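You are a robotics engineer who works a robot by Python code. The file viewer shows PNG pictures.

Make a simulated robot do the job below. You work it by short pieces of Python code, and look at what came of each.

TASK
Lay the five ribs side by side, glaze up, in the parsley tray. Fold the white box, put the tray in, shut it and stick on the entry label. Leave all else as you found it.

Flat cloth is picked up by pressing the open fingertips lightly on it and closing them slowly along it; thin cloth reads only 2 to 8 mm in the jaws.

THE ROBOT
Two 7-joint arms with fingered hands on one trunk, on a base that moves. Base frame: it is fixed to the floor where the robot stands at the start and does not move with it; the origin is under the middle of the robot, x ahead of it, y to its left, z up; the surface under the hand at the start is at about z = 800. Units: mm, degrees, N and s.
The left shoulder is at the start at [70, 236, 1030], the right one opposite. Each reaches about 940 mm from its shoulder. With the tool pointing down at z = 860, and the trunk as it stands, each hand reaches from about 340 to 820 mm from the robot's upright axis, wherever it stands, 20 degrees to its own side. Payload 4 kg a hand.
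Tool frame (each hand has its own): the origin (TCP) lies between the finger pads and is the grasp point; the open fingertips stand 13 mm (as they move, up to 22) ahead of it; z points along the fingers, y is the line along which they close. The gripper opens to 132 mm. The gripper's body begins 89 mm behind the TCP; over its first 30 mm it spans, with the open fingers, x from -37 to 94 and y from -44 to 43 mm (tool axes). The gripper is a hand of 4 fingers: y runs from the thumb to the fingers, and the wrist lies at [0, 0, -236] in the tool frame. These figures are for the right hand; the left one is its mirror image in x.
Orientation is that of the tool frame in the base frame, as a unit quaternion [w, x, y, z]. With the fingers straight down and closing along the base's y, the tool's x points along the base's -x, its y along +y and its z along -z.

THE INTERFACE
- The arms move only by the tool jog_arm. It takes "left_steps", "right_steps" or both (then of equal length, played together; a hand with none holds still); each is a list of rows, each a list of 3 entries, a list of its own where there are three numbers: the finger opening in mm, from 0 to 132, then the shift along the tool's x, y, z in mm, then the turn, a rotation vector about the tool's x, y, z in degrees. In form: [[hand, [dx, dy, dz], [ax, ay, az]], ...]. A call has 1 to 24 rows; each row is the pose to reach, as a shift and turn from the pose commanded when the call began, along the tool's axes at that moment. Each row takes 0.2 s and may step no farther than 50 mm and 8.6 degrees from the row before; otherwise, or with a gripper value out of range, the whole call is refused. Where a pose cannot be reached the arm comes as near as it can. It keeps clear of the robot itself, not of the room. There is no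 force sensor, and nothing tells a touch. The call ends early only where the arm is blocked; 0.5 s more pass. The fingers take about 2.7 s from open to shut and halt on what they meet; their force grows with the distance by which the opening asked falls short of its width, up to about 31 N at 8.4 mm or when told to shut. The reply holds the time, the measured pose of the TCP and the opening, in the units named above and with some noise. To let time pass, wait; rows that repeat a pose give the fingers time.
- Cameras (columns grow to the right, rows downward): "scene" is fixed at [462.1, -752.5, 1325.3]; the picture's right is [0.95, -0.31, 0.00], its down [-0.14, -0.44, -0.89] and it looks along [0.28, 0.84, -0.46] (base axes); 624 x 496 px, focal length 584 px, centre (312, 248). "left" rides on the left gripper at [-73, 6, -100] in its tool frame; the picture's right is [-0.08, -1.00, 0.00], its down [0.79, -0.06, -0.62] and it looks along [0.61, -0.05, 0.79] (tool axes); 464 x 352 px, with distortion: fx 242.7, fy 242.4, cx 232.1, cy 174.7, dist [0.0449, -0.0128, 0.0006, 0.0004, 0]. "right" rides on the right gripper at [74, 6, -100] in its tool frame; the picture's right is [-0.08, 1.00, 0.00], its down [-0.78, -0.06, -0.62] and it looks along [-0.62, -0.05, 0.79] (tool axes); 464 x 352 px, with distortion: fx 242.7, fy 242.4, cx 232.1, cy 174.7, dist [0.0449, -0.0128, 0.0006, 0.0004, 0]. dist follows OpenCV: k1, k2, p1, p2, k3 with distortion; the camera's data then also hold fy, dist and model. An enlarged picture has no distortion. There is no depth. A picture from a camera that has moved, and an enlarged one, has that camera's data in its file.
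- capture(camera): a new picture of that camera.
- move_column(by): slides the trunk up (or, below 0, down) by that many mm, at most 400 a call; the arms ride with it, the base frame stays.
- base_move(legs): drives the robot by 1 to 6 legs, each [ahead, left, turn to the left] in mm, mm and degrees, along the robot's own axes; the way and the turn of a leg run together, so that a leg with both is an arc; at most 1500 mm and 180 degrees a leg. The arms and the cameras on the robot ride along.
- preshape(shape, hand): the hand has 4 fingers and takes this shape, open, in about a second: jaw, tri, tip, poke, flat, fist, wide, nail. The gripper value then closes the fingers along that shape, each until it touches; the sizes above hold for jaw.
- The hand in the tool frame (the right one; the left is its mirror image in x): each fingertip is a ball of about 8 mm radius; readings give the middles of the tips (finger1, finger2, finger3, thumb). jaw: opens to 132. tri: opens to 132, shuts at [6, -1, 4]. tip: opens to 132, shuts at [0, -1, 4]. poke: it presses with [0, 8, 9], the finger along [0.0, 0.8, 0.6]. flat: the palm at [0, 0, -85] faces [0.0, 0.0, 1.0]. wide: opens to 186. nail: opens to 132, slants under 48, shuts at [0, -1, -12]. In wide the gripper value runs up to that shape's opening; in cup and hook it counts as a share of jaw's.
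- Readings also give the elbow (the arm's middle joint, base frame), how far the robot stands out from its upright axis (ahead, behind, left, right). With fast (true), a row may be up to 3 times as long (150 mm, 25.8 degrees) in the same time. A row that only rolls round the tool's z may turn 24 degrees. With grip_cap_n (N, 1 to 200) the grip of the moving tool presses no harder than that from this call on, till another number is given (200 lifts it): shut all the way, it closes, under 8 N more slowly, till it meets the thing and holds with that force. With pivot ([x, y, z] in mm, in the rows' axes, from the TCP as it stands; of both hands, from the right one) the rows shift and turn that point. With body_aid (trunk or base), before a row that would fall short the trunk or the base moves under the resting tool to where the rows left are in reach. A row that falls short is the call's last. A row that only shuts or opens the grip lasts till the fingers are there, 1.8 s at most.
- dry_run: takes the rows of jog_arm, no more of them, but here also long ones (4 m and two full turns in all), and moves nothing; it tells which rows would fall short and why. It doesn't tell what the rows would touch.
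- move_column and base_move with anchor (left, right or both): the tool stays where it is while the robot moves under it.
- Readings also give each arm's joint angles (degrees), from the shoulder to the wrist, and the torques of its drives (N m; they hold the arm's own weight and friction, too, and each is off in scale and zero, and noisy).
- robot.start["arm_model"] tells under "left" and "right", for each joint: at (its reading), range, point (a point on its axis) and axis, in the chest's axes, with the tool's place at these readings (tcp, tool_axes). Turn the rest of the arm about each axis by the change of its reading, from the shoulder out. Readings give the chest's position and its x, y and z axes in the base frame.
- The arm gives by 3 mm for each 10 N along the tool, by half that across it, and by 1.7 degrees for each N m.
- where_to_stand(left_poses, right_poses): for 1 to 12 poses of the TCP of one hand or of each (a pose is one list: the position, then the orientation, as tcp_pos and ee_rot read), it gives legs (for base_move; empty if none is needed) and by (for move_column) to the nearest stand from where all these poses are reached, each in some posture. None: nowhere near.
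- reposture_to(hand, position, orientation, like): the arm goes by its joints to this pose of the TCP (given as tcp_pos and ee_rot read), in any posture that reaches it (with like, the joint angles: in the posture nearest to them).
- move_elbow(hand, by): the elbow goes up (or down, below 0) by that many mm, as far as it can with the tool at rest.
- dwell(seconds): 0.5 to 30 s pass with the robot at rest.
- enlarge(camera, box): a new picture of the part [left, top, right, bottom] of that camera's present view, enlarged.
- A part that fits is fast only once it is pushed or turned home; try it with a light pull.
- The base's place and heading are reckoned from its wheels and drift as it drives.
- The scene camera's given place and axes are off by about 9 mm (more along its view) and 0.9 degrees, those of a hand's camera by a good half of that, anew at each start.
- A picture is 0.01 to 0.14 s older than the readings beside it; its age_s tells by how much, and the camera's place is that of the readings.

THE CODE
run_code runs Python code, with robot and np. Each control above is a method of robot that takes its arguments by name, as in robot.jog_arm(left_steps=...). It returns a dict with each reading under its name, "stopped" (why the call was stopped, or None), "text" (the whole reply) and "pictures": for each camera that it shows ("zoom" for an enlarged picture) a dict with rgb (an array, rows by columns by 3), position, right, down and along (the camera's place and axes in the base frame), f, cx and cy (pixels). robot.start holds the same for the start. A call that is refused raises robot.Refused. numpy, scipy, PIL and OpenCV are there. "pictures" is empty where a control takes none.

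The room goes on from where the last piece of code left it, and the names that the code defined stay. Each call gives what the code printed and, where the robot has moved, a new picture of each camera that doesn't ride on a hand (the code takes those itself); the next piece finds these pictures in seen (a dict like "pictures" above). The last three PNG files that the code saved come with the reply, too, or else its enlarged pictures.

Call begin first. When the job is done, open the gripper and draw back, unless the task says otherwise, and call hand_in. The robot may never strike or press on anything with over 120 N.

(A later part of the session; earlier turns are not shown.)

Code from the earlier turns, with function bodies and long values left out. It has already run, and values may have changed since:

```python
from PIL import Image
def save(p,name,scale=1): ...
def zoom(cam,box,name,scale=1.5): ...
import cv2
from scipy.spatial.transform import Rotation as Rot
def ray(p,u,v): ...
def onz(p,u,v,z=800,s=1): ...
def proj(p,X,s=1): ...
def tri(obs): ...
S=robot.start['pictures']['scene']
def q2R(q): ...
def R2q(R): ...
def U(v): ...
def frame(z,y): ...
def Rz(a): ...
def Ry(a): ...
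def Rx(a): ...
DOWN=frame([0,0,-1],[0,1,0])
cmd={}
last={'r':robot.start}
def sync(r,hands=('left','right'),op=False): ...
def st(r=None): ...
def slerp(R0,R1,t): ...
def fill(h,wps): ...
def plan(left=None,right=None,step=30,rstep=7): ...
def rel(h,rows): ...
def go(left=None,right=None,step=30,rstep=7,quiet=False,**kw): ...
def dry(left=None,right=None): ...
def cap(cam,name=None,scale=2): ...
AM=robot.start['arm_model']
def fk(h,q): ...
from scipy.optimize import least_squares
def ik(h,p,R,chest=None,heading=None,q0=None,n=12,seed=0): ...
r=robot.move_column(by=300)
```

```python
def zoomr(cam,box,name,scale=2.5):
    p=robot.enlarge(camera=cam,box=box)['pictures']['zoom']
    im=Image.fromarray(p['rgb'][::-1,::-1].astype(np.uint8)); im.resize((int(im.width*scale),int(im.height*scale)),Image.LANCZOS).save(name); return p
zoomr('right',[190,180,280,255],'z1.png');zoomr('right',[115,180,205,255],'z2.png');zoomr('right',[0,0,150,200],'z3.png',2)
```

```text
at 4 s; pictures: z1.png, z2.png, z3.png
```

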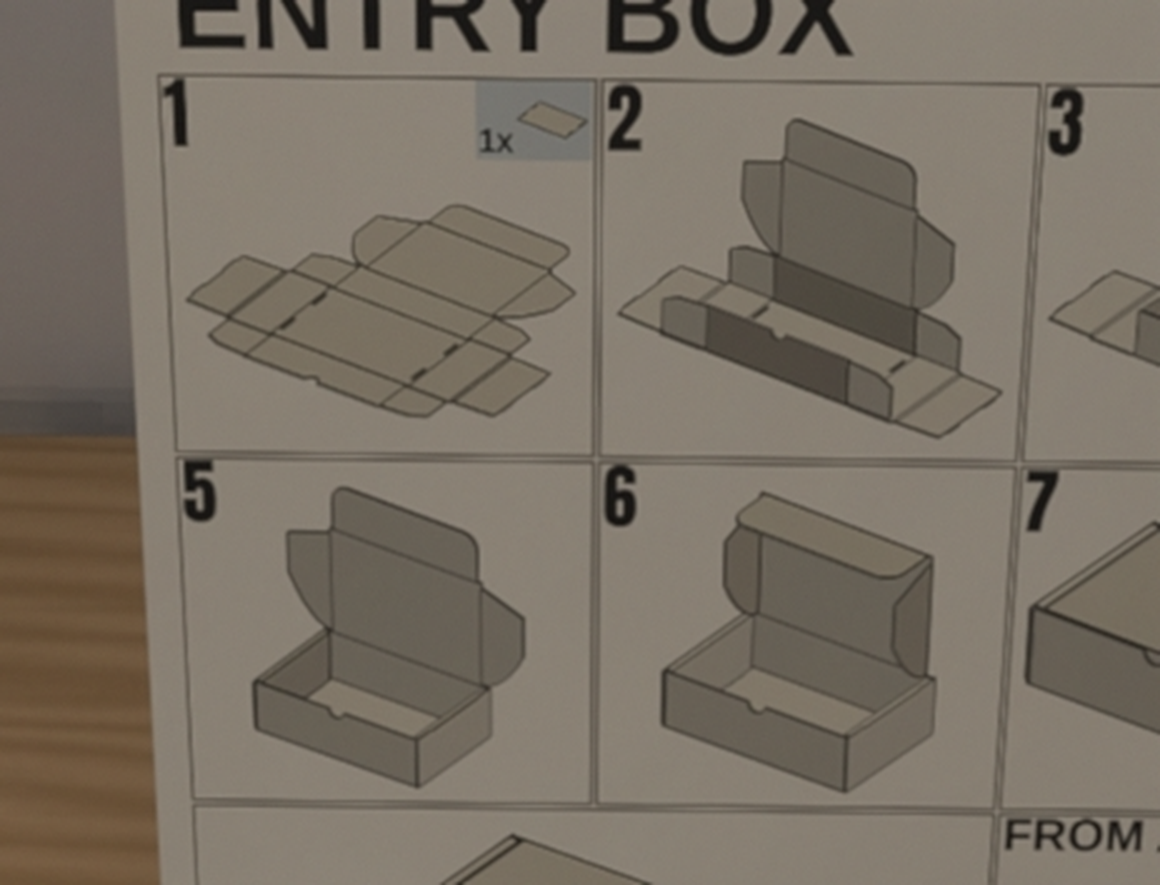

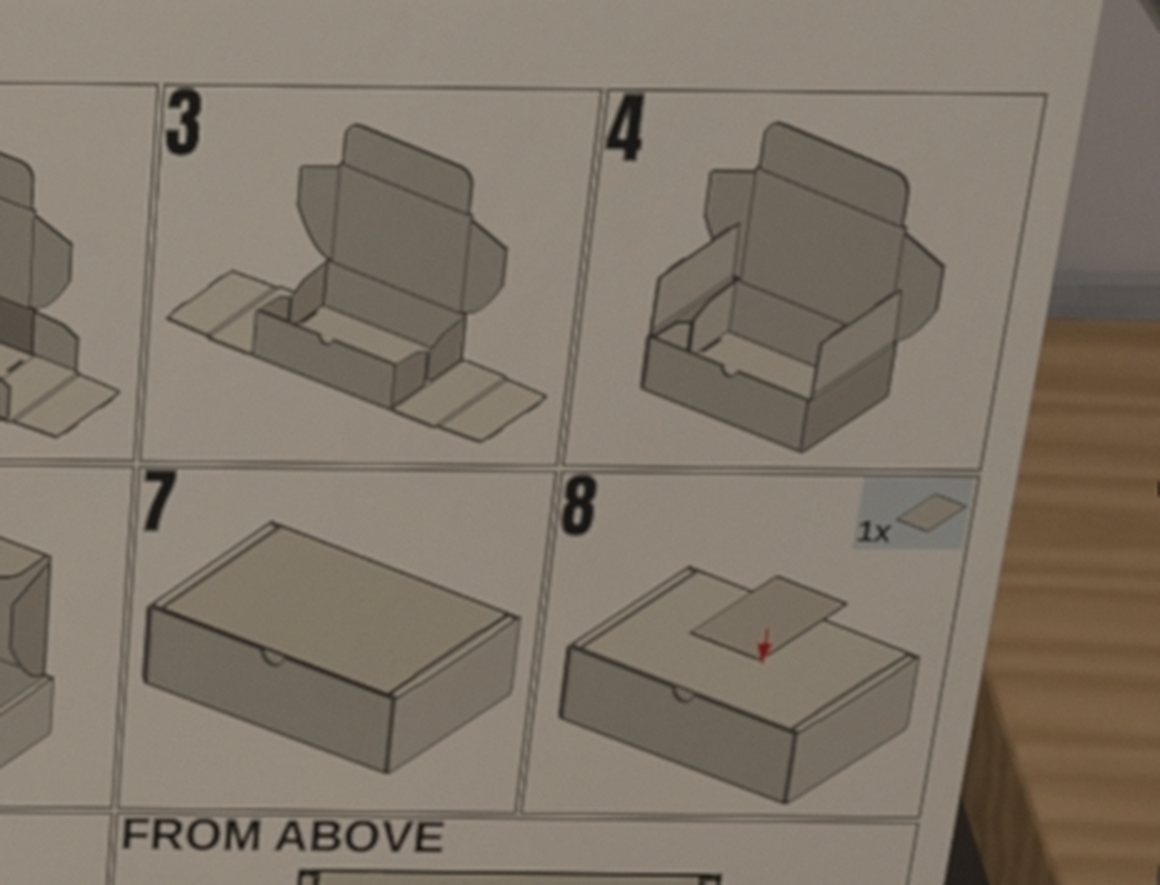

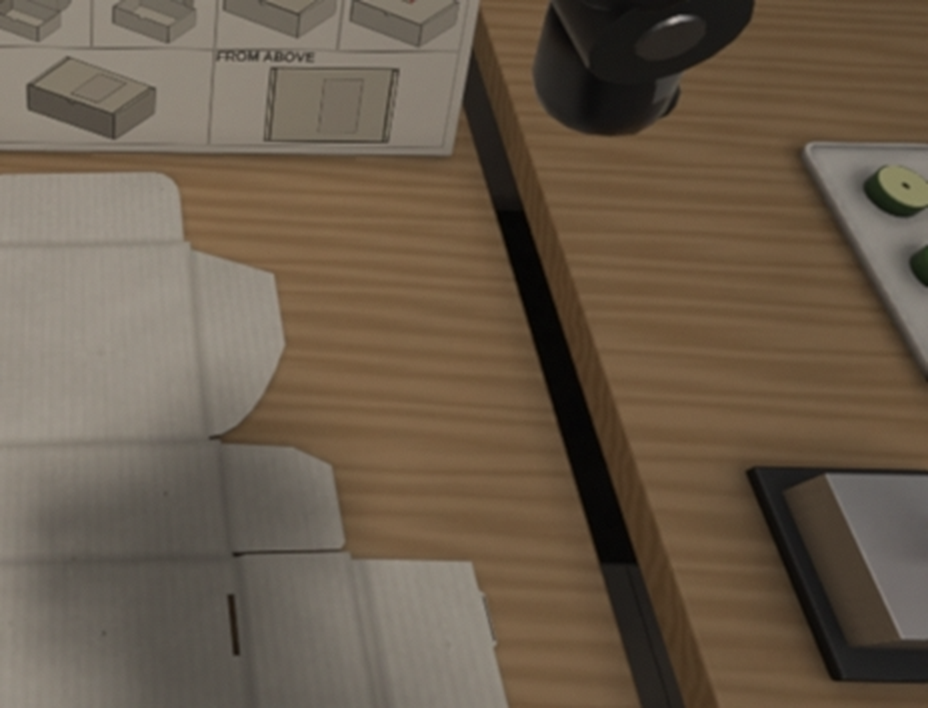

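```python
RL=Ry(-38)*DOWN; RR=Ry(-38)*Rz(180)*DOWN
for h,p,R in (('left',[600,350,1120],RL),('right',[480,-150,1120],RR)):
    s=ik(h,p,R,n=10); s.sort(key=lambda x:-x[1]); print(h); [print(x) for x in s[:5]]
r=dry(left=[([600,350,1120],RL)])
```

```text
left
(array([ -35.,  124.,   26.,  120.,  -41.,  -13., -128.]), 23, array([ 210.,  518., 1480.]))
(array([ 110.,   70., -106.,  118.,  -64.,  -20., -136.]), 20, array([ 210.,  553., 1371.]))
(array([136., -16., 139., 120.,  44., -14., -94.]), 7, array([ 323.,  158., 1557.]))
right
(array([-56., 147.,  65., 144., -76., -23., -72.]), 0, array([ 333., -400., 1491.]))
(array([ 132.,   29., -123.,  144.,  -68.,  -22.,  -71.]), 0, array([ 319., -382., 1526.]))
every row is in reach
left fingertips at the last pose, as now bent (base frame): [[620.0, 422.0, 1133.0], [602.0, 422.0, 1119.0], [584.0, 422.0, 1104.0], [602.0, 272.0, 1119.0]]
at 4 s; pictures: scene
```

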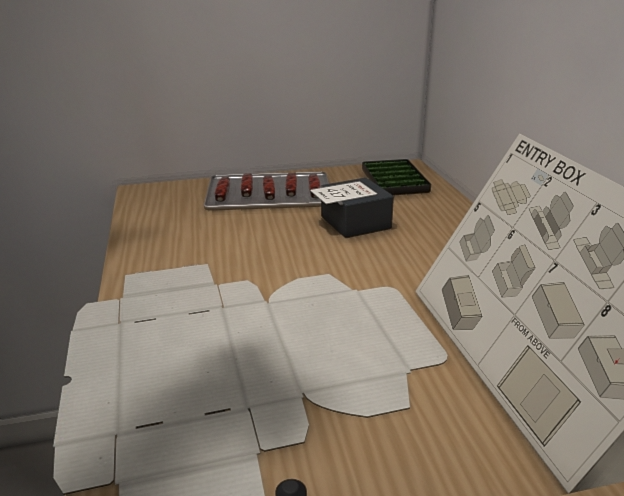

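```python
go(left=[([720,420,1130],RL)],step=45)
pl1=cap('left','l.png')
```

```text
left [ 718.2  417.4 1132. ] err [-1.8 -2.6  2. ] rerr [0.1 0.1 0. ] open 131.8 q [121, 57, -126, 90, -48, -4, -148] elb [259, 513, 1418]
right [ 538.9  -91.1 1336.5] err [0.2 0.3 1. ] rerr [0. 0. 0.] open 131.9 q [145, 8, -126, 77, -84, 58, 54] elb [284, -255, 1604]
t 7.1 base [0.3, -1.0, 0.1] chest [5.3, 3.0, 1327.8]
at 7 s; pictures: scene, l.png
```

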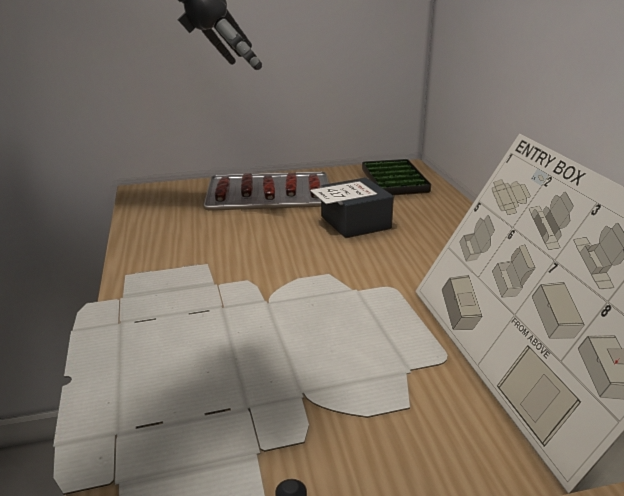

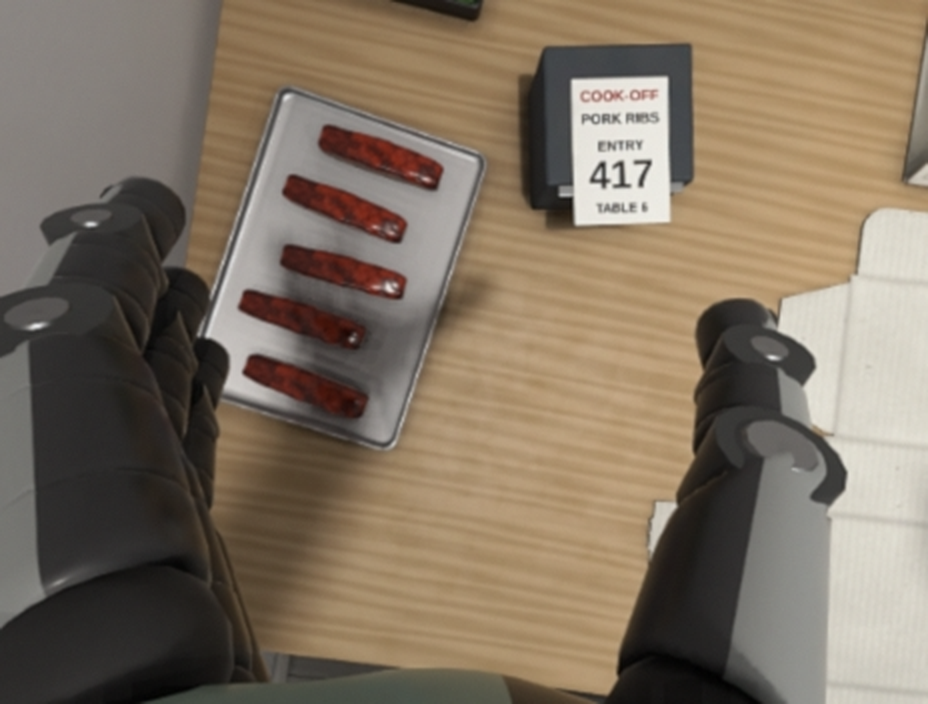

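```python
V={}
def snap(cam,key=None,name=None,scale=2,box=None):
    r=robot.enlarge(camera=cam,box=box) if box is not None else robot.capture(camera=cam)
    p=dict(r['pictures']['zoom' if box is not None else cam]); p['cam']=cam
    if cam!='scene':
        rr=r if cam+'_tcp_pos' in r else last['r']
        p['tcp']=np.array(rr[cam+'_tcp_pos']);p['R']=q2R(rr[cam+'_ee_rot'])
    if key: V[key]=p
    if name: save(p,name,scale)
    return p
r=robot.capture(camera='left'); print(r.keys())
snap('left','L1')
go(left=[([840,400,1130],Ry(-55)*DOWN)],step=45)
snap('left','L2','l2.png')
go(left=[([700,200,1130],Rz(-20)*Ry(-45)*DOWN)],step=45)
snap('left','L3','l3.png')
```

```text
dict_keys(['stopped', 'text', 'taken', 'pictures'])
left [ 838.4  396.8 1133.2] err [-1.6 -3.2  3.2] rerr [0.1 0.1 0.1] open 131.8 q [108, 48, -123, 75, -25, -10, -152] elb [313, 475, 1388]
right [ 538.6  -92.7 1337.1] err [-0.1 -1.3  1.6] rerr [ 0.  -0.1  0. ] open 131.9 q [145, 8, -125, 77, -84, 58, 54] elb [283, -252, 1602]
t 8.3 base [0.3, -1.0, 0.1] chest [4.8, 2.9, 1327.8]
left [ 700.   196.4 1131.6] err [ 0.  -3.6  1.6] rerr [ 0.1 -0.2  0.4] open 131.9 q [116, 48, -121, 106, -38, -14, -145] elb [304, 476, 1428]
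right [ 538.2  -91.8 1335.4] err [-0.5 -0.4 -0.1] rerr [ 0.  -0.1  0. ] open 131.9 q [145, 8, -125, 77, -84, 57, 55] elb [285, -258, 1604]
t 10.5 base [0.3, -1.0, 0.1] chest [5.5, 1.9, 1331.3]
at 11 s; pictures: scene, l2.png, l3.png
```

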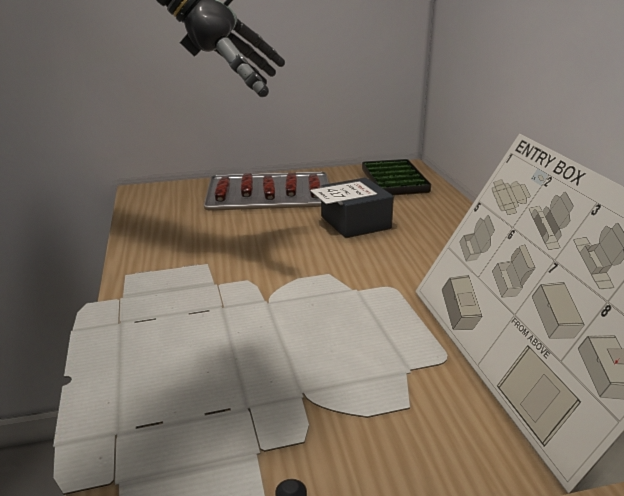

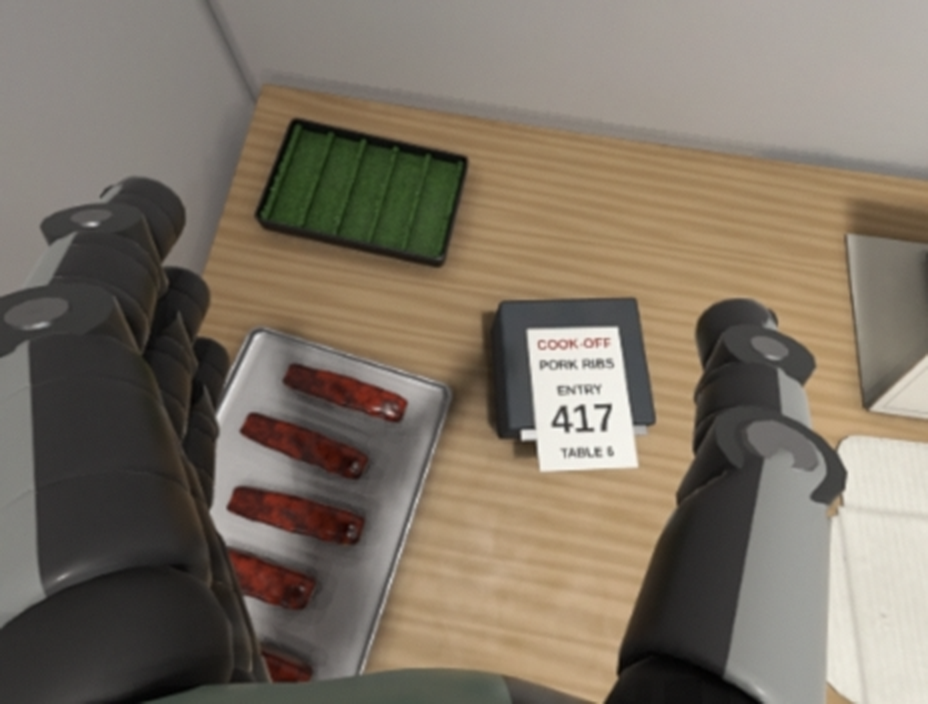

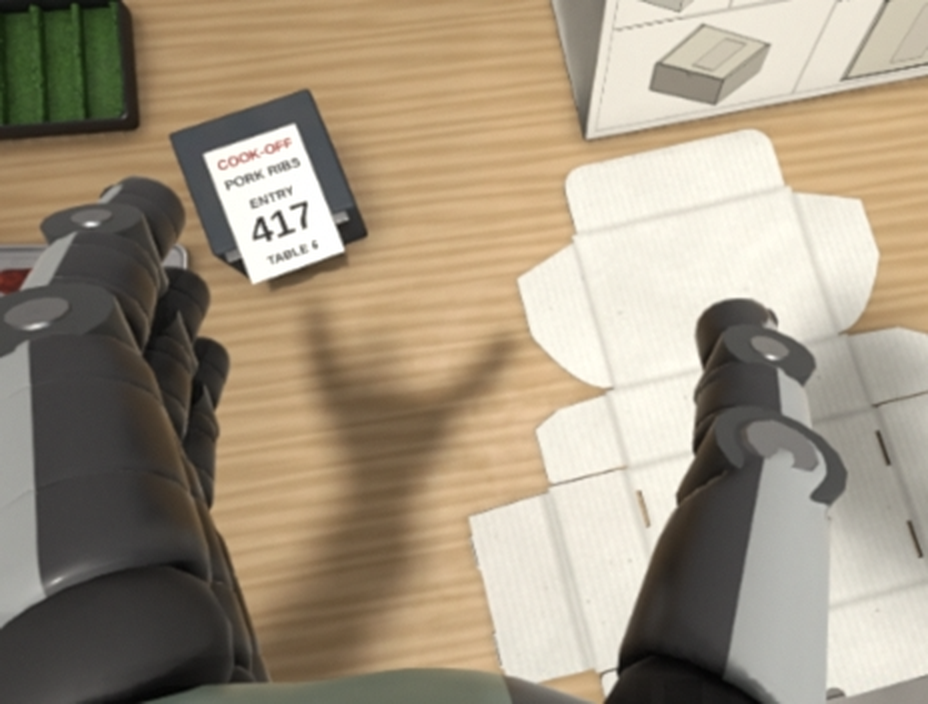

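```python
go(left=[([600,400,1150],RL)],step=45,quiet=True)
go(right=[([500,-80,1130],DOWN)],step=45)
snap('right','R1','r1.png')
go(right=[([560,-250,1100],Rz(60)*DOWN)],step=45)
snap('right','R2','r2.png')
go(right=[([600,-100,1100],Ry(-20)*Rz(120)*DOWN)],step=45)
snap('right','R3','r3.png')
```

```text
left [ 599.4  397.9 1152.8] err [-0.6 -2.1  2.8] rerr [ 0.1 -0.  -0.2] open 131.9 q [132, 74, -125, 116, -61, -12, -141] elb [173, 563, 1401]
right [ 500.5  -81.1 1129.1] err [ 0.5 -1.1 -0.9] rerr [-0.  0.  0.] open 131.9 q [128, 19, -121, 106, -63, 30, 85] elb [344, -321, 1527]
t 14.2 base [0.3, -1.0, 0.1] chest [5.1, 2.0, 1330.3]
left [ 599.1  397.5 1153. ] err [-0.9 -2.5  3. ] rerr [ 0.   0.1 -0.1] open 131.9 q [132, 74, -125, 116, -61, -12, -141] elb [169, 561, 1398]
right [ 559.3 -251.3 1099.3] err [-0.7 -1.3 -0.7] rerr [ 0.   0.  -0.3] open 131.9 q [126, 35, -130, 98, -68, 26, -2] elb [325, -415, 1485]
t 17.1 base [0.3, -1.0, 0.1] chest [4.0, -0.2, 1329.3]
left [ 599.1  397.8 1152.8] err [-0.9 -2.2  2.8] rerr [ 0.   0.1 -0.1] open 131.9 q [132, 74, -125, 116, -61, -12, -141] elb [169, 561, 1398]
right [ 598.7  -99.2 1100.8] err [-1.3  0.8  0.8] rerr [-0.2 -0.3  0.3] open 131.9 q [124, 20, -124, 105, -59, 5, -38] elb [359, -333, 1500]
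t 19.5 base [0.3, -1.0, 0.1] chest [4.9, 1.6, 1328.0]
at 19 s; pictures: scene, r1.png, r2.png, r3.png
```

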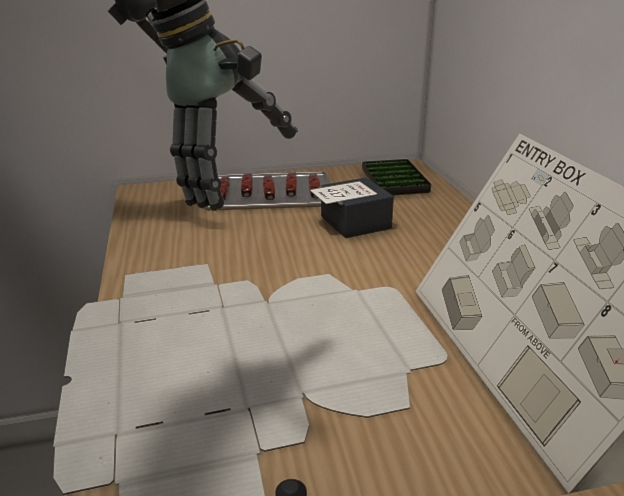

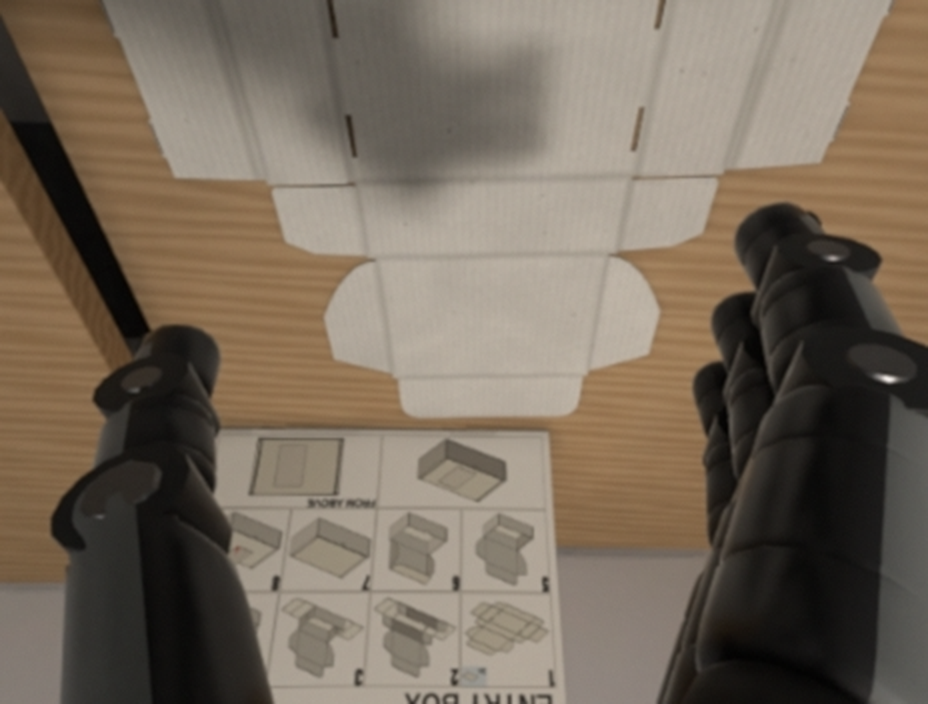

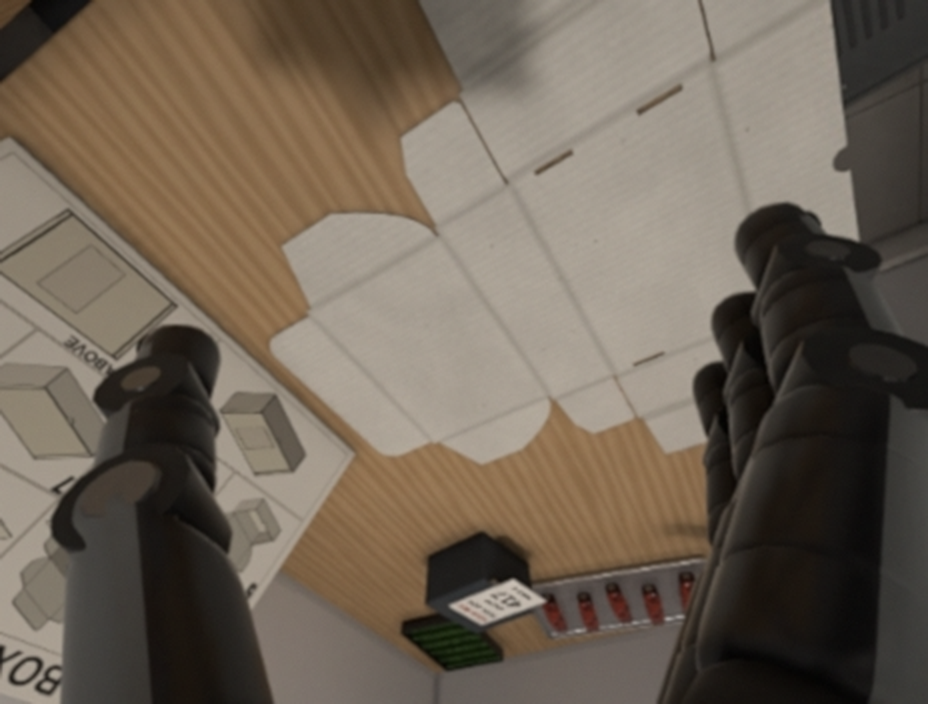

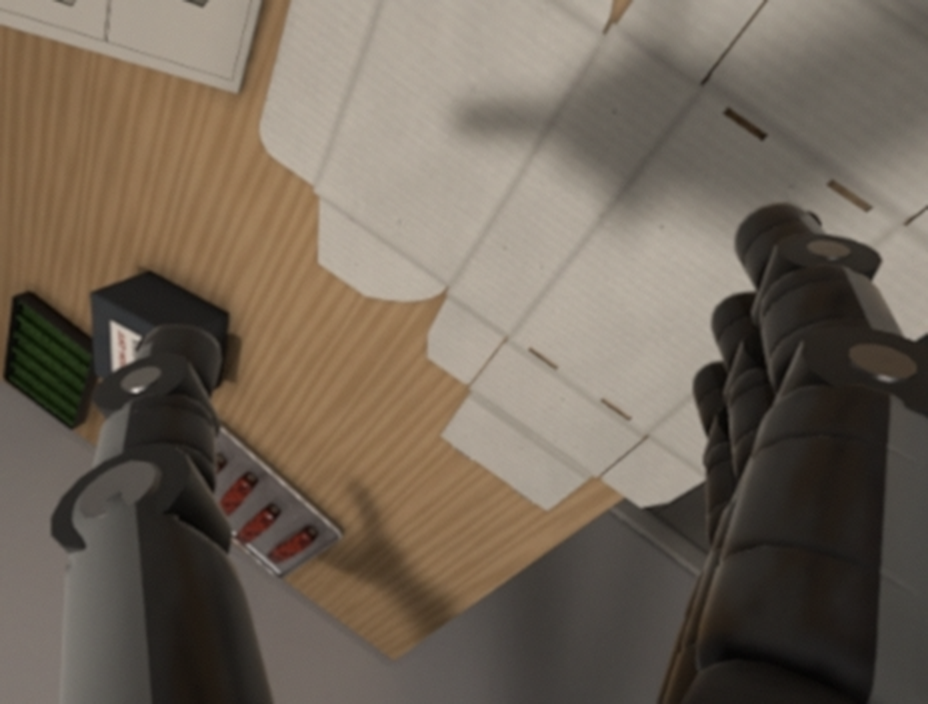

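```python
go(right=[([560,-70,1130],Ry(-38)*Rz(179)*DOWN)],step=45)
snap('right','R4','r4.png')
go(right=[([480,-250,1130],Rz(90)*DOWN),([300,-400,1000],Rz(35)*DOWN)],step=45)
snap('right','R5','r5.png')
go(left=[([600,-20,1130],Rz(-35)*Ry(-38)*DOWN)],step=45)
snap('left','L4','l4.png')
```

```text
left [ 598.1  397.4 1153. ] err [-1.9 -2.6  3. ] rerr [ 0.   0.1 -0.1] open 131.9 q [132, 74, -125, 116, -61, -12, -141] elb [173, 560, 1399]
right [ 558.5  -70.  1130. ] err [-1.5  0.   0. ] rerr [ 0.2 -0.3 -0.1] open 131.9 q [134, 13, -127, 124, -56, -15, -74] elb [333, -288, 1554]
t 21.8 base [0.3, -1.0, 0.1] chest [3.8, 1.8, 1330.3]
left [ 600.   397.2 1154.1] err [ 0.  -2.8  4.1] rerr [ 0.  -0.  -0.1] open 131.9 q [132, 74, -125, 116, -61, -12, -141] elb [171, 561, 1398]
right [ 326.3 -377.6 1015.9] err [26.3 22.4 15.9] rerr [ 0.  -0.1  7.8] open 131.9 q [145, 83, -148, 139, -84, 2, 10] elb [123, -580, 1359]
t 26.7 base [0.3, -1.0, 0.1] chest [2.2, -0.0, 1325.2]
left [ 600.6  -21.  1132.7] err [ 0.6 -1.   2.7] rerr [ 0.2 -0.1  0.1] open 131.9 q [117, 24, -114, 111, -46, -11, -128] elb [368, 348, 1470]
right [ 324.6 -379.6 1015. ] err [24.6 20.4 15. ] rerr [ 0.1 -0.2  7.8] open 131.9 q [145, 84, -148, 139, -84, 1, 10] elb [124, -580, 1359]
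t 30.0 base [0.3, -1.0, 0.1] chest [3.8, -2.0, 1328.9]
at 30 s; pictures: scene, r4.png, r5.png, l4.png
```

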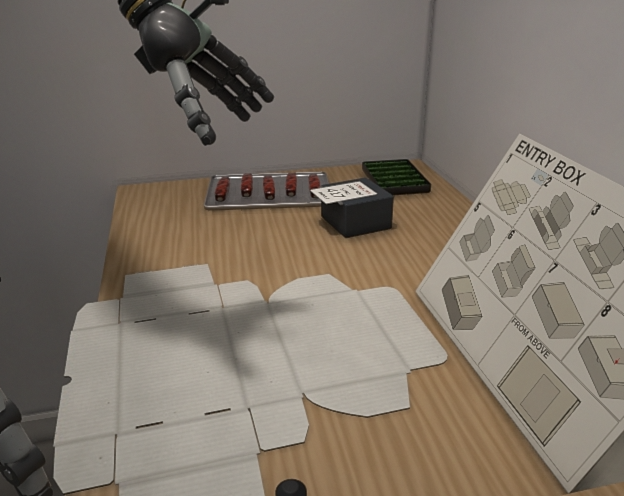

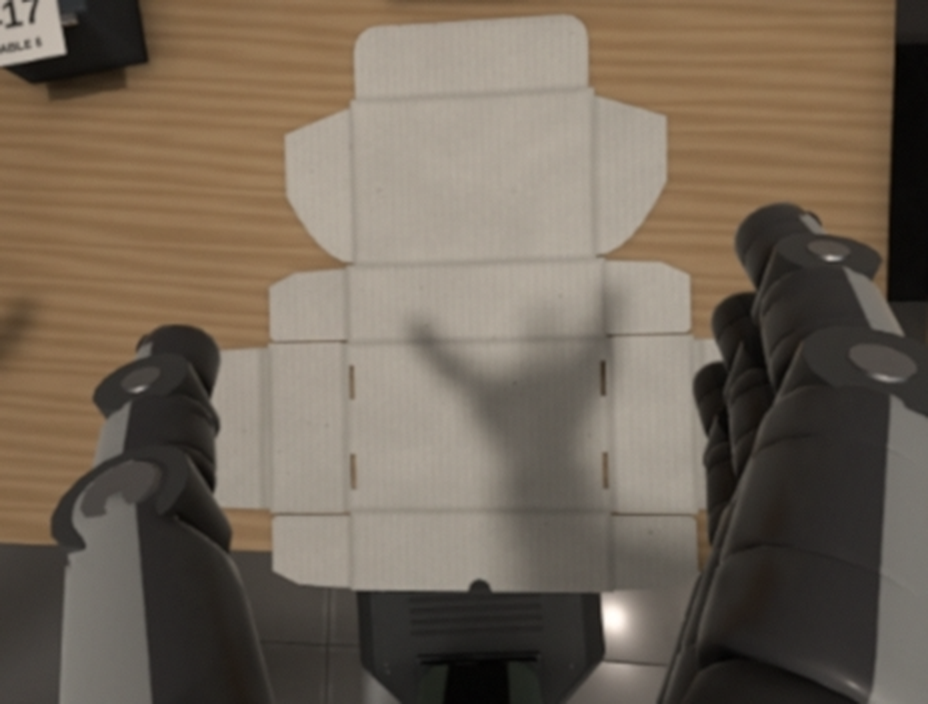

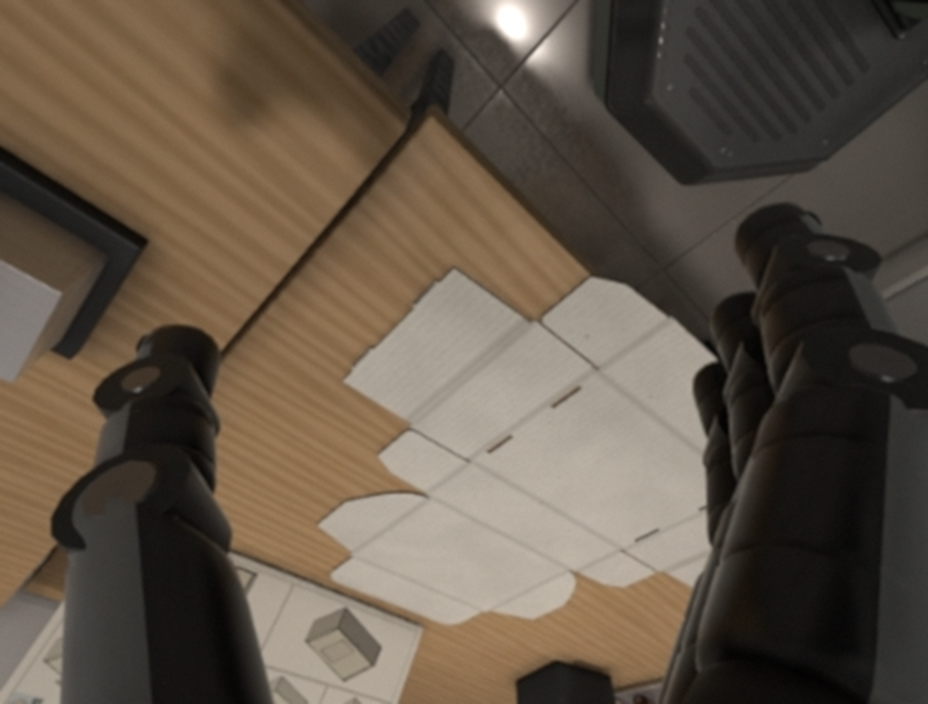

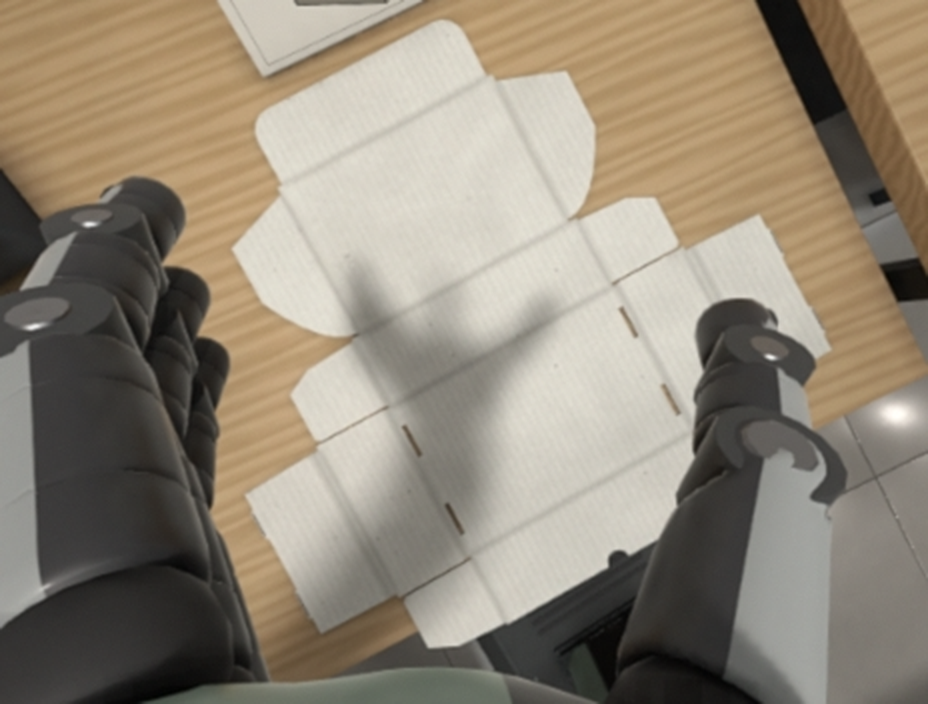

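```python
go(right=[([450,-380,1120],Rz(35)*DOWN)],step=45)
print(last['r']['text'])
```

```text
left [ 600.8  -21.2 1132.6] err [ 0.8 -1.2  2.6] rerr [ 0.2 -0.1  0.1] open 131.9 q [117, 24, -114, 111, -47, -11, -128] elb [368, 348, 1466]
right [ 470.6 -337.4 1136.1] err [20.6 42.6 16.1] rerr [ 0.1 -0.2  7.8] open 131.9 q [139, 54, -133, 114, -78, 24, 10] elb [232, -507, 1482]
t 32.2 base [0.3, -1.0, 0.1] chest [4.2, -1.3, 1329.7]
time: 32.2
left_tcp_pos: [600.8, -21.2, 1132.6]
left_ee_rot: [0.311, 0.284, 0.902, -0.096]
left_opening: 131.9
left_shape: jaw
left_fingertips: [[-23.4, 74.2, 4.4], [-0.1, 73.7, 5.2], [22.6, 74.6, 4.5], [0.3, -76.7, 3.9]]
left_joint angles: [117.2, 23.7, -113.5, 111.0, -46.6, -11.4, -127.9]
left_joint torques: [19.85, -0.15, 9.23, -2.83, 0.7, -0.37, -0.12]
left_elbow: [367.7, 348.2, 1466.0]
right_tcp_pos: [470.6, -337.4, 1136.1]
right_ee_rot: [0.002, -0.365, 0.931, 0.0]
right_opening: 131.9
right_shape: jaw
right_fingertips: [[22.7, 74.3, 4.9], [-0.7, 73.4, 4.5], [-22.7, 73.8, 5.6], [0.2, -76.1, 4.1]]
right_joint angles: [139.4, 54.0, -133.0, 114.5, -78.4, 23.8, 9.6]
right_joint torques: [13.66, -8.24, 7.45, -1.76, 0.01, 0.09, -0.26]
right_elbow: [232.0, -506.6, 1482.4]
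right joints allow a turn about the tool's z of: [160.0, -180.0]
trunk travel left (down, up): [-809.0, 131.0]
robot x, y, heading: [0.3, -1.0, 0.1]
stands out: [674.0, 288.0, 420.0, 588.0]
chest position: [4.2, -1.3, 1329.7]
chest axes: [[1.0, 0.0001, -0.0035], [-0.0001, 1.0, 0.0009], [0.0035, -0.0009, 1.0]]
at 32 s; pictures: scene
```

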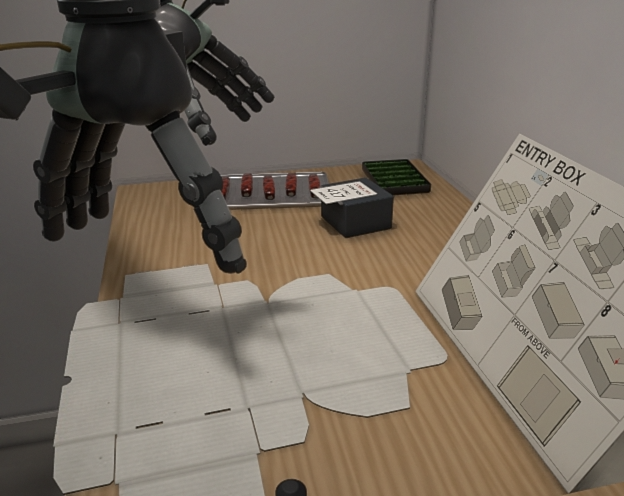

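```python
sync(last['r'],['right'])
STD=set(robot.start.keys())
def extra(r):
    out=[]
    for l in r['text'].split('\n'):
        k=l.split(':')[0]
        if k in STD or 'joints allow a turn' in k or not l.strip(): continue
        out.append(l)
    return out
def go(left=None,right=None,step=30,rstep=7,quiet=False,check=True,**kw):
    rows=plan(left,right,step,rstep); n=len(next(iter(rows.values())))
    for i in range(0,n,24):
        a={h+'_steps':rel(h,rows[h][i:i+24]) for h in rows}
        if check:
            t=robot.dry_run(**a)['text']
            if 'fall short' in t:
                print('NOT MOVED (chunk %d of %d rows):'%(i,n),[l for l in t.split('\n') if 'short' in l]); raise RuntimeError('short')
        r=robot.jog_arm(**a,**kw); last['r']=r
        for h in rows: cmd[h]=list(rows[h][i:i+24][-1])
        ex=extra(r)
        if ex: print('msg:',ex)
        if r['stopped'] or any('short' in l for l in ex):
            print('STOPPED',r['stopped']); st(r); sync(r,list(rows)); raise RuntimeError('stopped')
    if not quiet: st(r)
    return True
go(right=[([450,-300,1150],Rz(60)*DOWN)],step=45)
snap('scene','S0')
def ortho(p,x0,x1,y0,y1,z=803,res=1.0):
    xs=np.arange(x1,x0,-res); ys=np.arange(y1,y0,-res)
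    X,Y=np.meshgrid(xs,ys,indexing='ij'); P=np.stack([X.ravel(),Y.ravel(),np.full(X.size,z,float)],1)
    uv=proj(p,P); front=((P-p['position'])@p['along'])>10
    uv[~front]=-100
    return cv2.remap(p['rgb'].astype(np.uint8),uv[:,0].reshape(X.shape).astype(np.float32),uv[:,1].reshape(X.shape).astype(np.float32),cv2.INTER_CUBIC)
ims=[ortho(V[k],300,920,-380,260) for k in ('R4','L4','R1','R3','R5','L3')]
Image.fromarray(np.vstack([np.hstack(ims[:3]),np.hstack(ims[3:])])).save('o.png')
```

```text
left [ 600.9  -21.  1132.7] err [ 0.9 -1.   2.7] rerr [ 0.2 -0.1  0.1] open 131.9 q [117, 24, -114, 111, -46, -12, -128] elb [368, 348, 1466]
right [ 450.7 -301.6 1149.6] err [ 0.7 -1.6 -0.4] rerr [ 0.1 -0.1  0. ] open 131.9 q [142, 52, -131, 120, -77, 26, 0] elb [228, -494, 1500]
t 33.3 base [0.3, -1.0, 0.1] chest [4.1, -1.1, 1330.1]
at 33 s; pictures: scene, o.png
```

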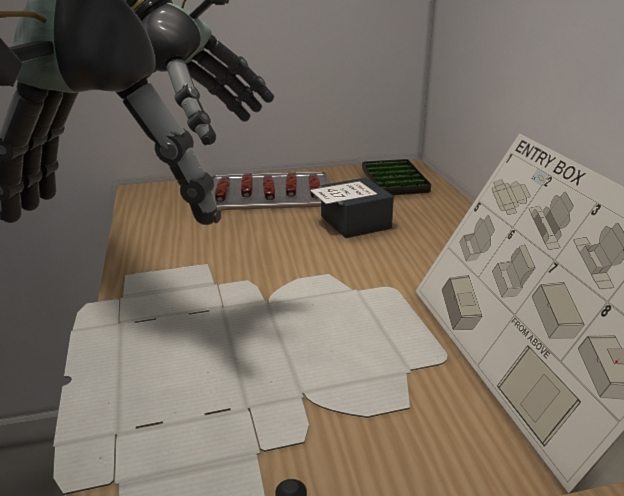

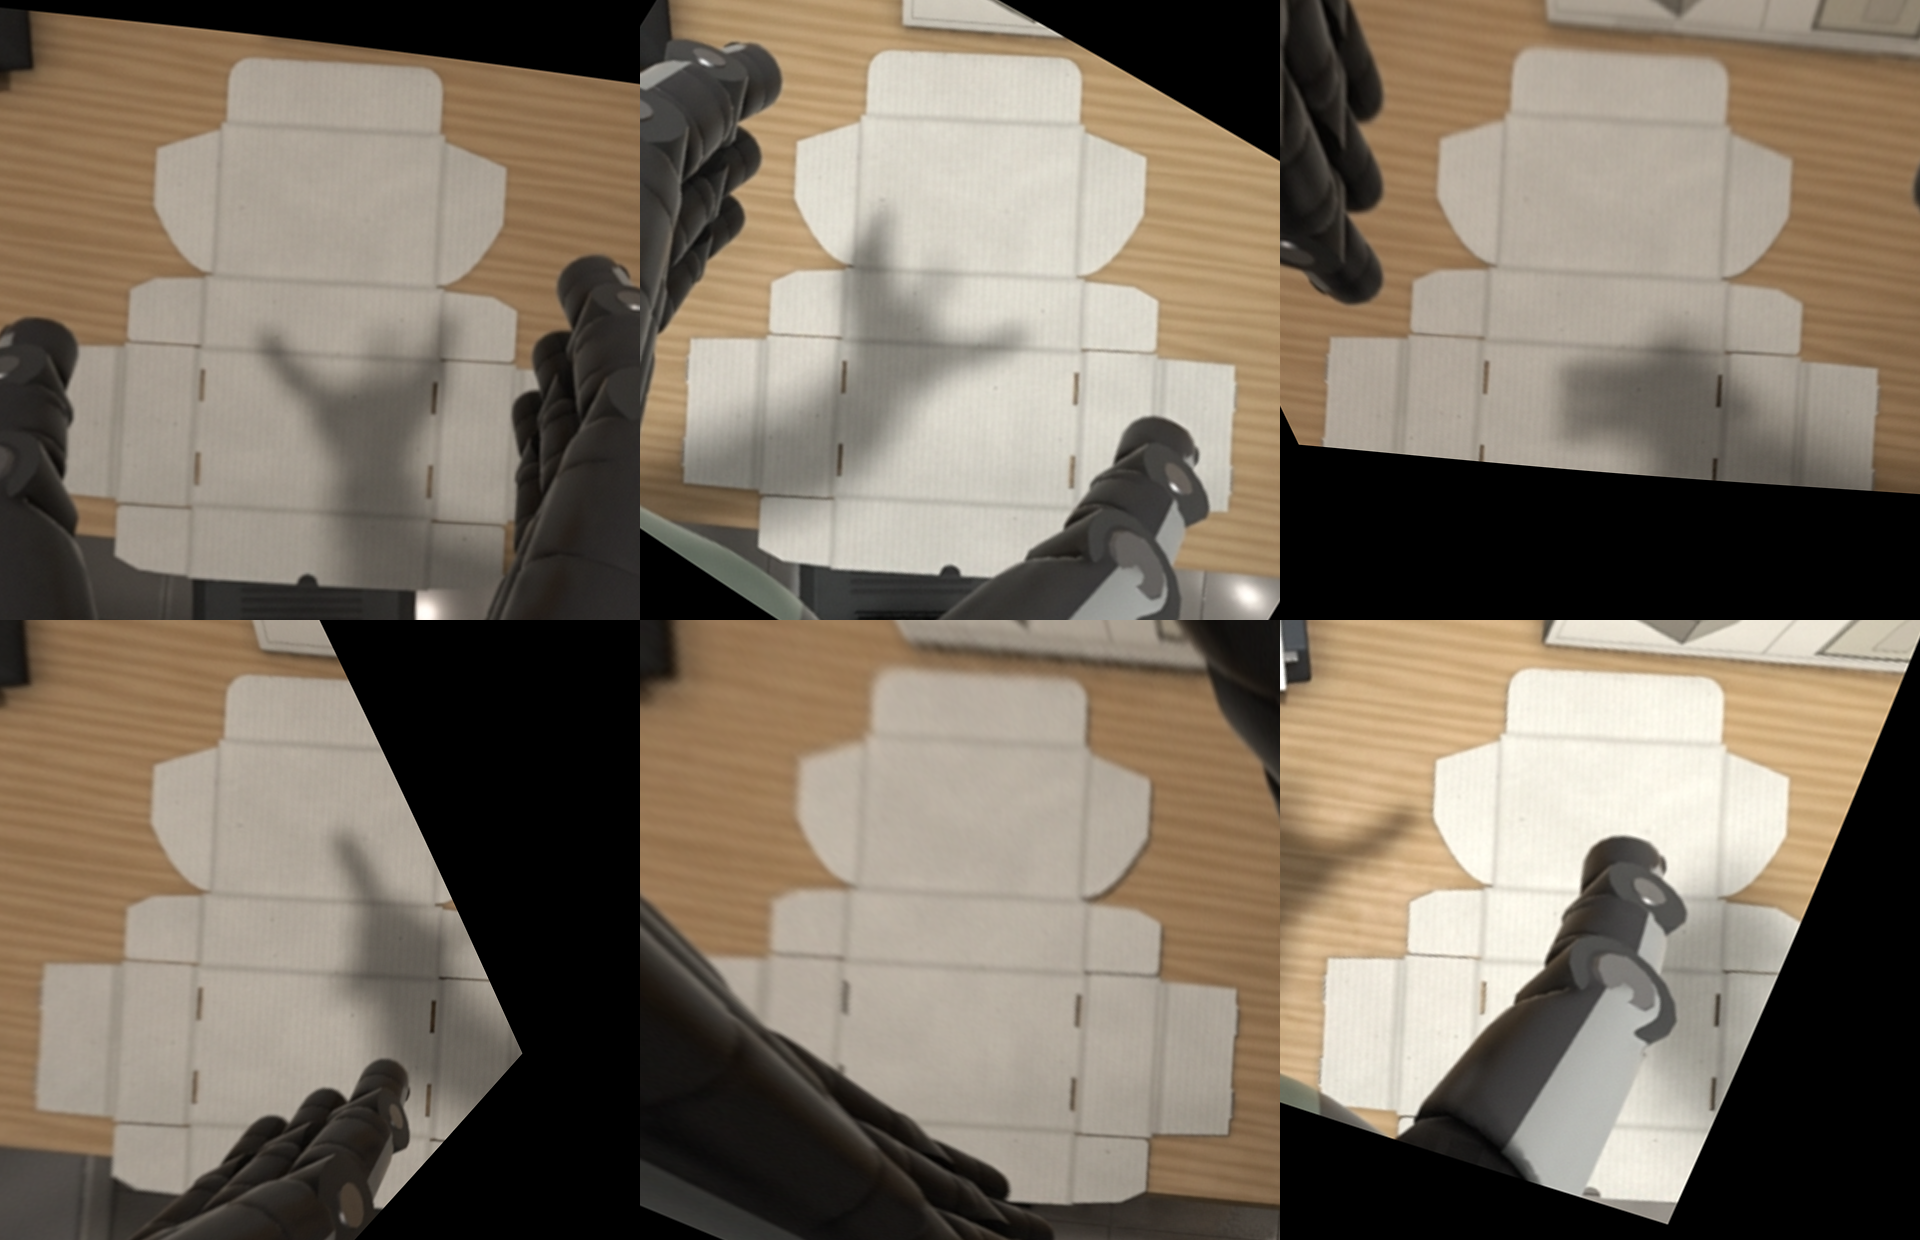

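```python
V['S0']=dict(S,cam='scene')
go(left=[([620,150,1080],Rz(20)*Ry(-30)*DOWN)],step=45,quiet=True); snap('left','L5')
go(left=[([640,0,1050],Rz(-60)*Ry(-15)*DOWN)],step=45,quiet=True); snap('left','L6')
go(left=[([650,100,1100],Rz(-10)*Ry(-10)*DOWN)],step=45,quiet=True); snap('left','L7')
go(left=[([600,400,1150],RL)],step=45,quiet=True)
F=[(204,377),(200,460),(436,388),(432,471),(158,143),(506,157),(224,117),(444,128),(132,283),(517,299),(50,339),(44,483),(596,365),(311,568),(119,547),(127,336),(517,354),(120,495),(212,268),(440,278),(237,55),(433,65)]
def gray(im):
    g=im.astype(np.float32)[...,2]; return cv2.GaussianBlur(g,(0,0),1.0)-cv2.GaussianBlur(g,(0,0),6)
ref=gray(ortho(V['L4'],260,960,-420,300))
OBS=[]
for k in ['L1','L3','L4','L5','L6','L7','R1','R2','R3','R4','R5','S0']:
    g=gray(ortho(V[k],260,960,-420,300)); got=[]
    for i,(c,r_) in enumerate(F):
        c+=40;r_+=40;w=20;s=16
        T=ref[r_-w:r_+w+1,c-w:c+w+1]; I=g[r_-w-s:r_+w+s+1,c-w-s:c+w+s+1]
        m=cv2.matchTemplate(I,T,cv2.TM_CCOEFF_NORMED); j=np.unravel_index(m.argmax(),m.shape)
        if m.max()<0.8 or min(j)==0 or max(j)==2*s: continue
        dr=(m[j[0]-1,j[1]]-m[j[0]+1,j[1]])/(2*(m[j[0]-1,j[1]]-2*m[j]+m[j[0]+1,j[1]])); dc=(m[j[0],j[1]-1]-m[j[0],j[1]+1])/(2*(m[j[0],j[1]-1]-2*m[j]+m[j[0],j[1]+1]))
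        X=[960-(r_+j[0]+dr-s),300-(c+j[1]+dc-s),803]
        OBS.append((k,i,proj(V[k],X)[0])); got.append(i)
    print(k,got)
```

```text
L1 [4, 6, 20]
L3 [2, 4, 5, 6, 7, 8, 10, 15, 18, 19, 20]
L4 [0, 1, 2, 3, 4, 5, 6, 7, 8, 9, 10, 11, 12, 13, 14, 15, 16, 17, 18, 19, 20, 21]
L5 [0, 1, 4, 6, 7, 8, 10, 11, 13, 14, 15, 17, 18, 20]
L6 [0, 1, 2, 3, 4, 6, 8, 10, 11, 14, 15, 17, 18]
L7 [0, 1, 2, 8, 10, 11, 13, 14, 15, 16, 17, 18, 19]
R1 [0, 2, 4, 5, 6, 7, 8, 9, 10, 12, 15, 16, 18, 19, 20]
R2 [0, 2, 3, 4, 5, 6, 7, 8, 9, 10, 13, 15, 16, 18, 19, 20]
R3 [0, 1, 2, 4, 6, 8, 10, 11, 14, 15, 17, 18, 20]
R4 [0, 1, 2, 3, 4, 5, 6, 7, 8, 9, 13, 14, 15, 16, 17, 18, 19, 20]
R5 [0, 2, 3, 5, 6, 7, 8, 9, 12, 15, 16, 18, 19]
S0 [0, 1, 2, 4, 5, 6, 7, 8, 9, 10, 11, 13, 14, 15, 16, 17, 18, 19, 20]
at 42 s; pictures: scene
```

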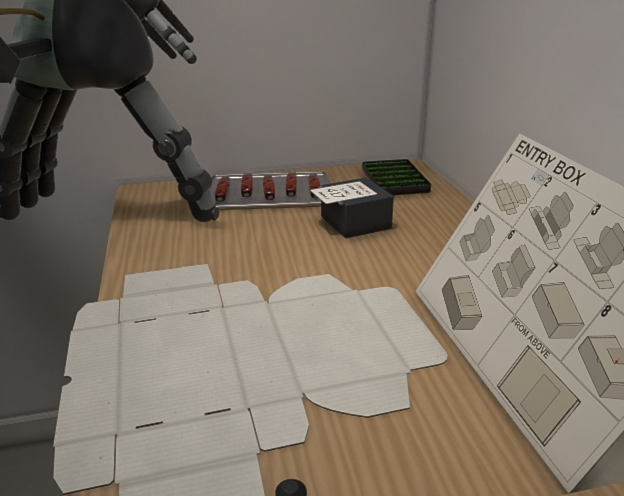

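```python
CAL={c:np.zeros(6) for c in ('left','right','scene')}
def corr(p,d):
    M=np.stack([p['right'],p['down'],p['along']],1).astype(float); q=dict(p)
    q['position']=np.array(p['position'])+M@d[:3]; M2=M@Rot.from_rotvec(np.radians(d[3:])).as_matrix()
    q['right'],q['down'],q['along']=M2[:,0],M2[:,1],M2[:,2]; return q
# label corners by hand (2x pictures), free 3D points
HAND={'L1':[(571.5,78),(667.5,76),(670.5,222),(574.5,225.5)],'L2':[(527.5,327.5),(618.5,326),(637.5,466.5),(539,471)],'L3':[(204,153),(296,124),(344,252),(252,283)]}
OB=list(OBS)
for k,l in HAND.items():
    for i,(u,v) in enumerate(l): OB.append((k,100+i,np.array([(u+.5)/2-.5,(v+.5)/2-.5])))
# scene zoom [305,140,445,250] -> label corners
sc=1248/140
for i,(u,v) in enumerate([(487,377),(641,485),(187,571),(48,454)]): OB.append(('S0',100+i,np.array([305+(u+.5)/sc-.5,195+(v+.5-496)/sc-.5])))
keys=sorted(set(o[0] for o in OB)); cams=['left','right','scene']
P0=np.array([[920-r_,260-c] for c,r_ in F],float); L0=np.array([[930,330,875],[930,260,875],[820,260,875],[820,330,875]],float)
def unpack(x):
    cal={c:x[6*i:6*i+6] for i,c in enumerate(cams)}; o=18
    vn={k:x[o+6*i:o+6*i+6] for i,k in enumerate(keys)}; o+=6*len(keys)
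    zb=x[o]; P=x[o+1:o+1+2*len(F)].reshape(-1,2); L=x[o+1+2*len(F):].reshape(-1,3); return cal,vn,zb,P,L
def res(x,raw=False):
    cal,vn,zb,P,L=unpack(x); pv={k:corr(V[k],cal[V[k]['cam']]+vn[k]) for k in keys}
    e=[]
    for k in keys:
        ob=[o for o in OB if o[0]==k]; X=[np.r_[P[i],zb] if i<100 else L[i-100] for _,i,_ in ob]
        e.append((proj(pv[k],X)-np.array([o[2] for o in ob])).ravel()/0.4)
    if raw: return {k:round(float(np.sqrt(np.mean(a**2))*.4),2) for k,a in zip(keys,e)}
    for c in cams: e.append(cal[c]/(np.array([6,6,9,.7,.7,.7]) if c=='scene' else np.array([3.5,3.5,3.5,.4,.4,.4])))
    for k in keys: e.append(vn[k]/(np.array([.6,.6,.6,.1,.1,.1]) if k!='S0' else 1e-2))
    return np.concatenate(e)
x0=np.r_[np.zeros(18+6*len(keys)),803,P0.ravel(),L0.ravel()]
o=least_squares(res,x0,loss='soft_l1')
cal,vn,zb,P,L=unpack(o.x); print(cal,zb,L,res(o.x,True)); CAL.update({c:cal[c].copy() for c in cal})
print({k:np.round(v,2).tolist() for k,v in vn.items()})
```

```text
{'left': array([ 4.381,  1.705, -3.5  , -0.214, -0.521,  0.327]), 'right': array([ 1.54 , -3.648, -2.38 ,  0.027,  0.031, -0.131]), 'scene': array([ 0.679, -1.673,  5.421, -0.179,  0.249,  0.656])} 801.0998549827171 [[931.972 333.453 874.191]
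 [937.7   257.021 874.638]
 [823.547 247.555 874.074]
 [816.834 323.912 873.971]] {'L1': 0.19, 'L2': 0.2, 'L3': 0.21, 'L4': 0.08, 'L5': 0.08, 'L6': 0.09, 'L7': 0.13, 'R1': 0.1, 'R2': 0.09, 'R3': 0.09, 'R4': 0.1, 'R5': 0.14, 'S0': 0.11}
{'L1': [-0.26, 0.08, 0.19, -0.02, -0.12, 0.05], 'L2': [-0.08, 0.26, 0.17, -0.06, -0.03, 0.0], 'L3': [-0.04, -0.27, 0.09, 0.1, -0.01, -0.06], 'L4': [1.21, 0.1, 0.1, -0.02, 0.1, -0.0], 'L5': [0.16, 0.49, -0.05, -0.08, 0.07, 0.02], 'L6': [-0.07, -2.29, -0.24, 0.17, -0.01, 0.0], 'L7': [-0.2, 0.08, -0.39, -0.01, -0.03, 0.0], 'R1': [0.33, 0.08, 0.02, -0.03, 0.07, -0.0], 'R2': [0.13, -0.15, 0.12, 0.05, 0.02, -0.01], 'R3': [-0.51, -0.06, 0.03, 0.0, -0.17, 0.01], 'R4': [-0.18, 0.01, -0.02, 0.04, -0.04, 0.02], 'R5': [0.19, 0.04, -0.21, -0.07, 0.06, -0.03], 'S0': [0.0, -0.0, 0.0, -0.0, 0.0, 0.0]}
at 42 s; pictures: none, as the robot has not moved
```

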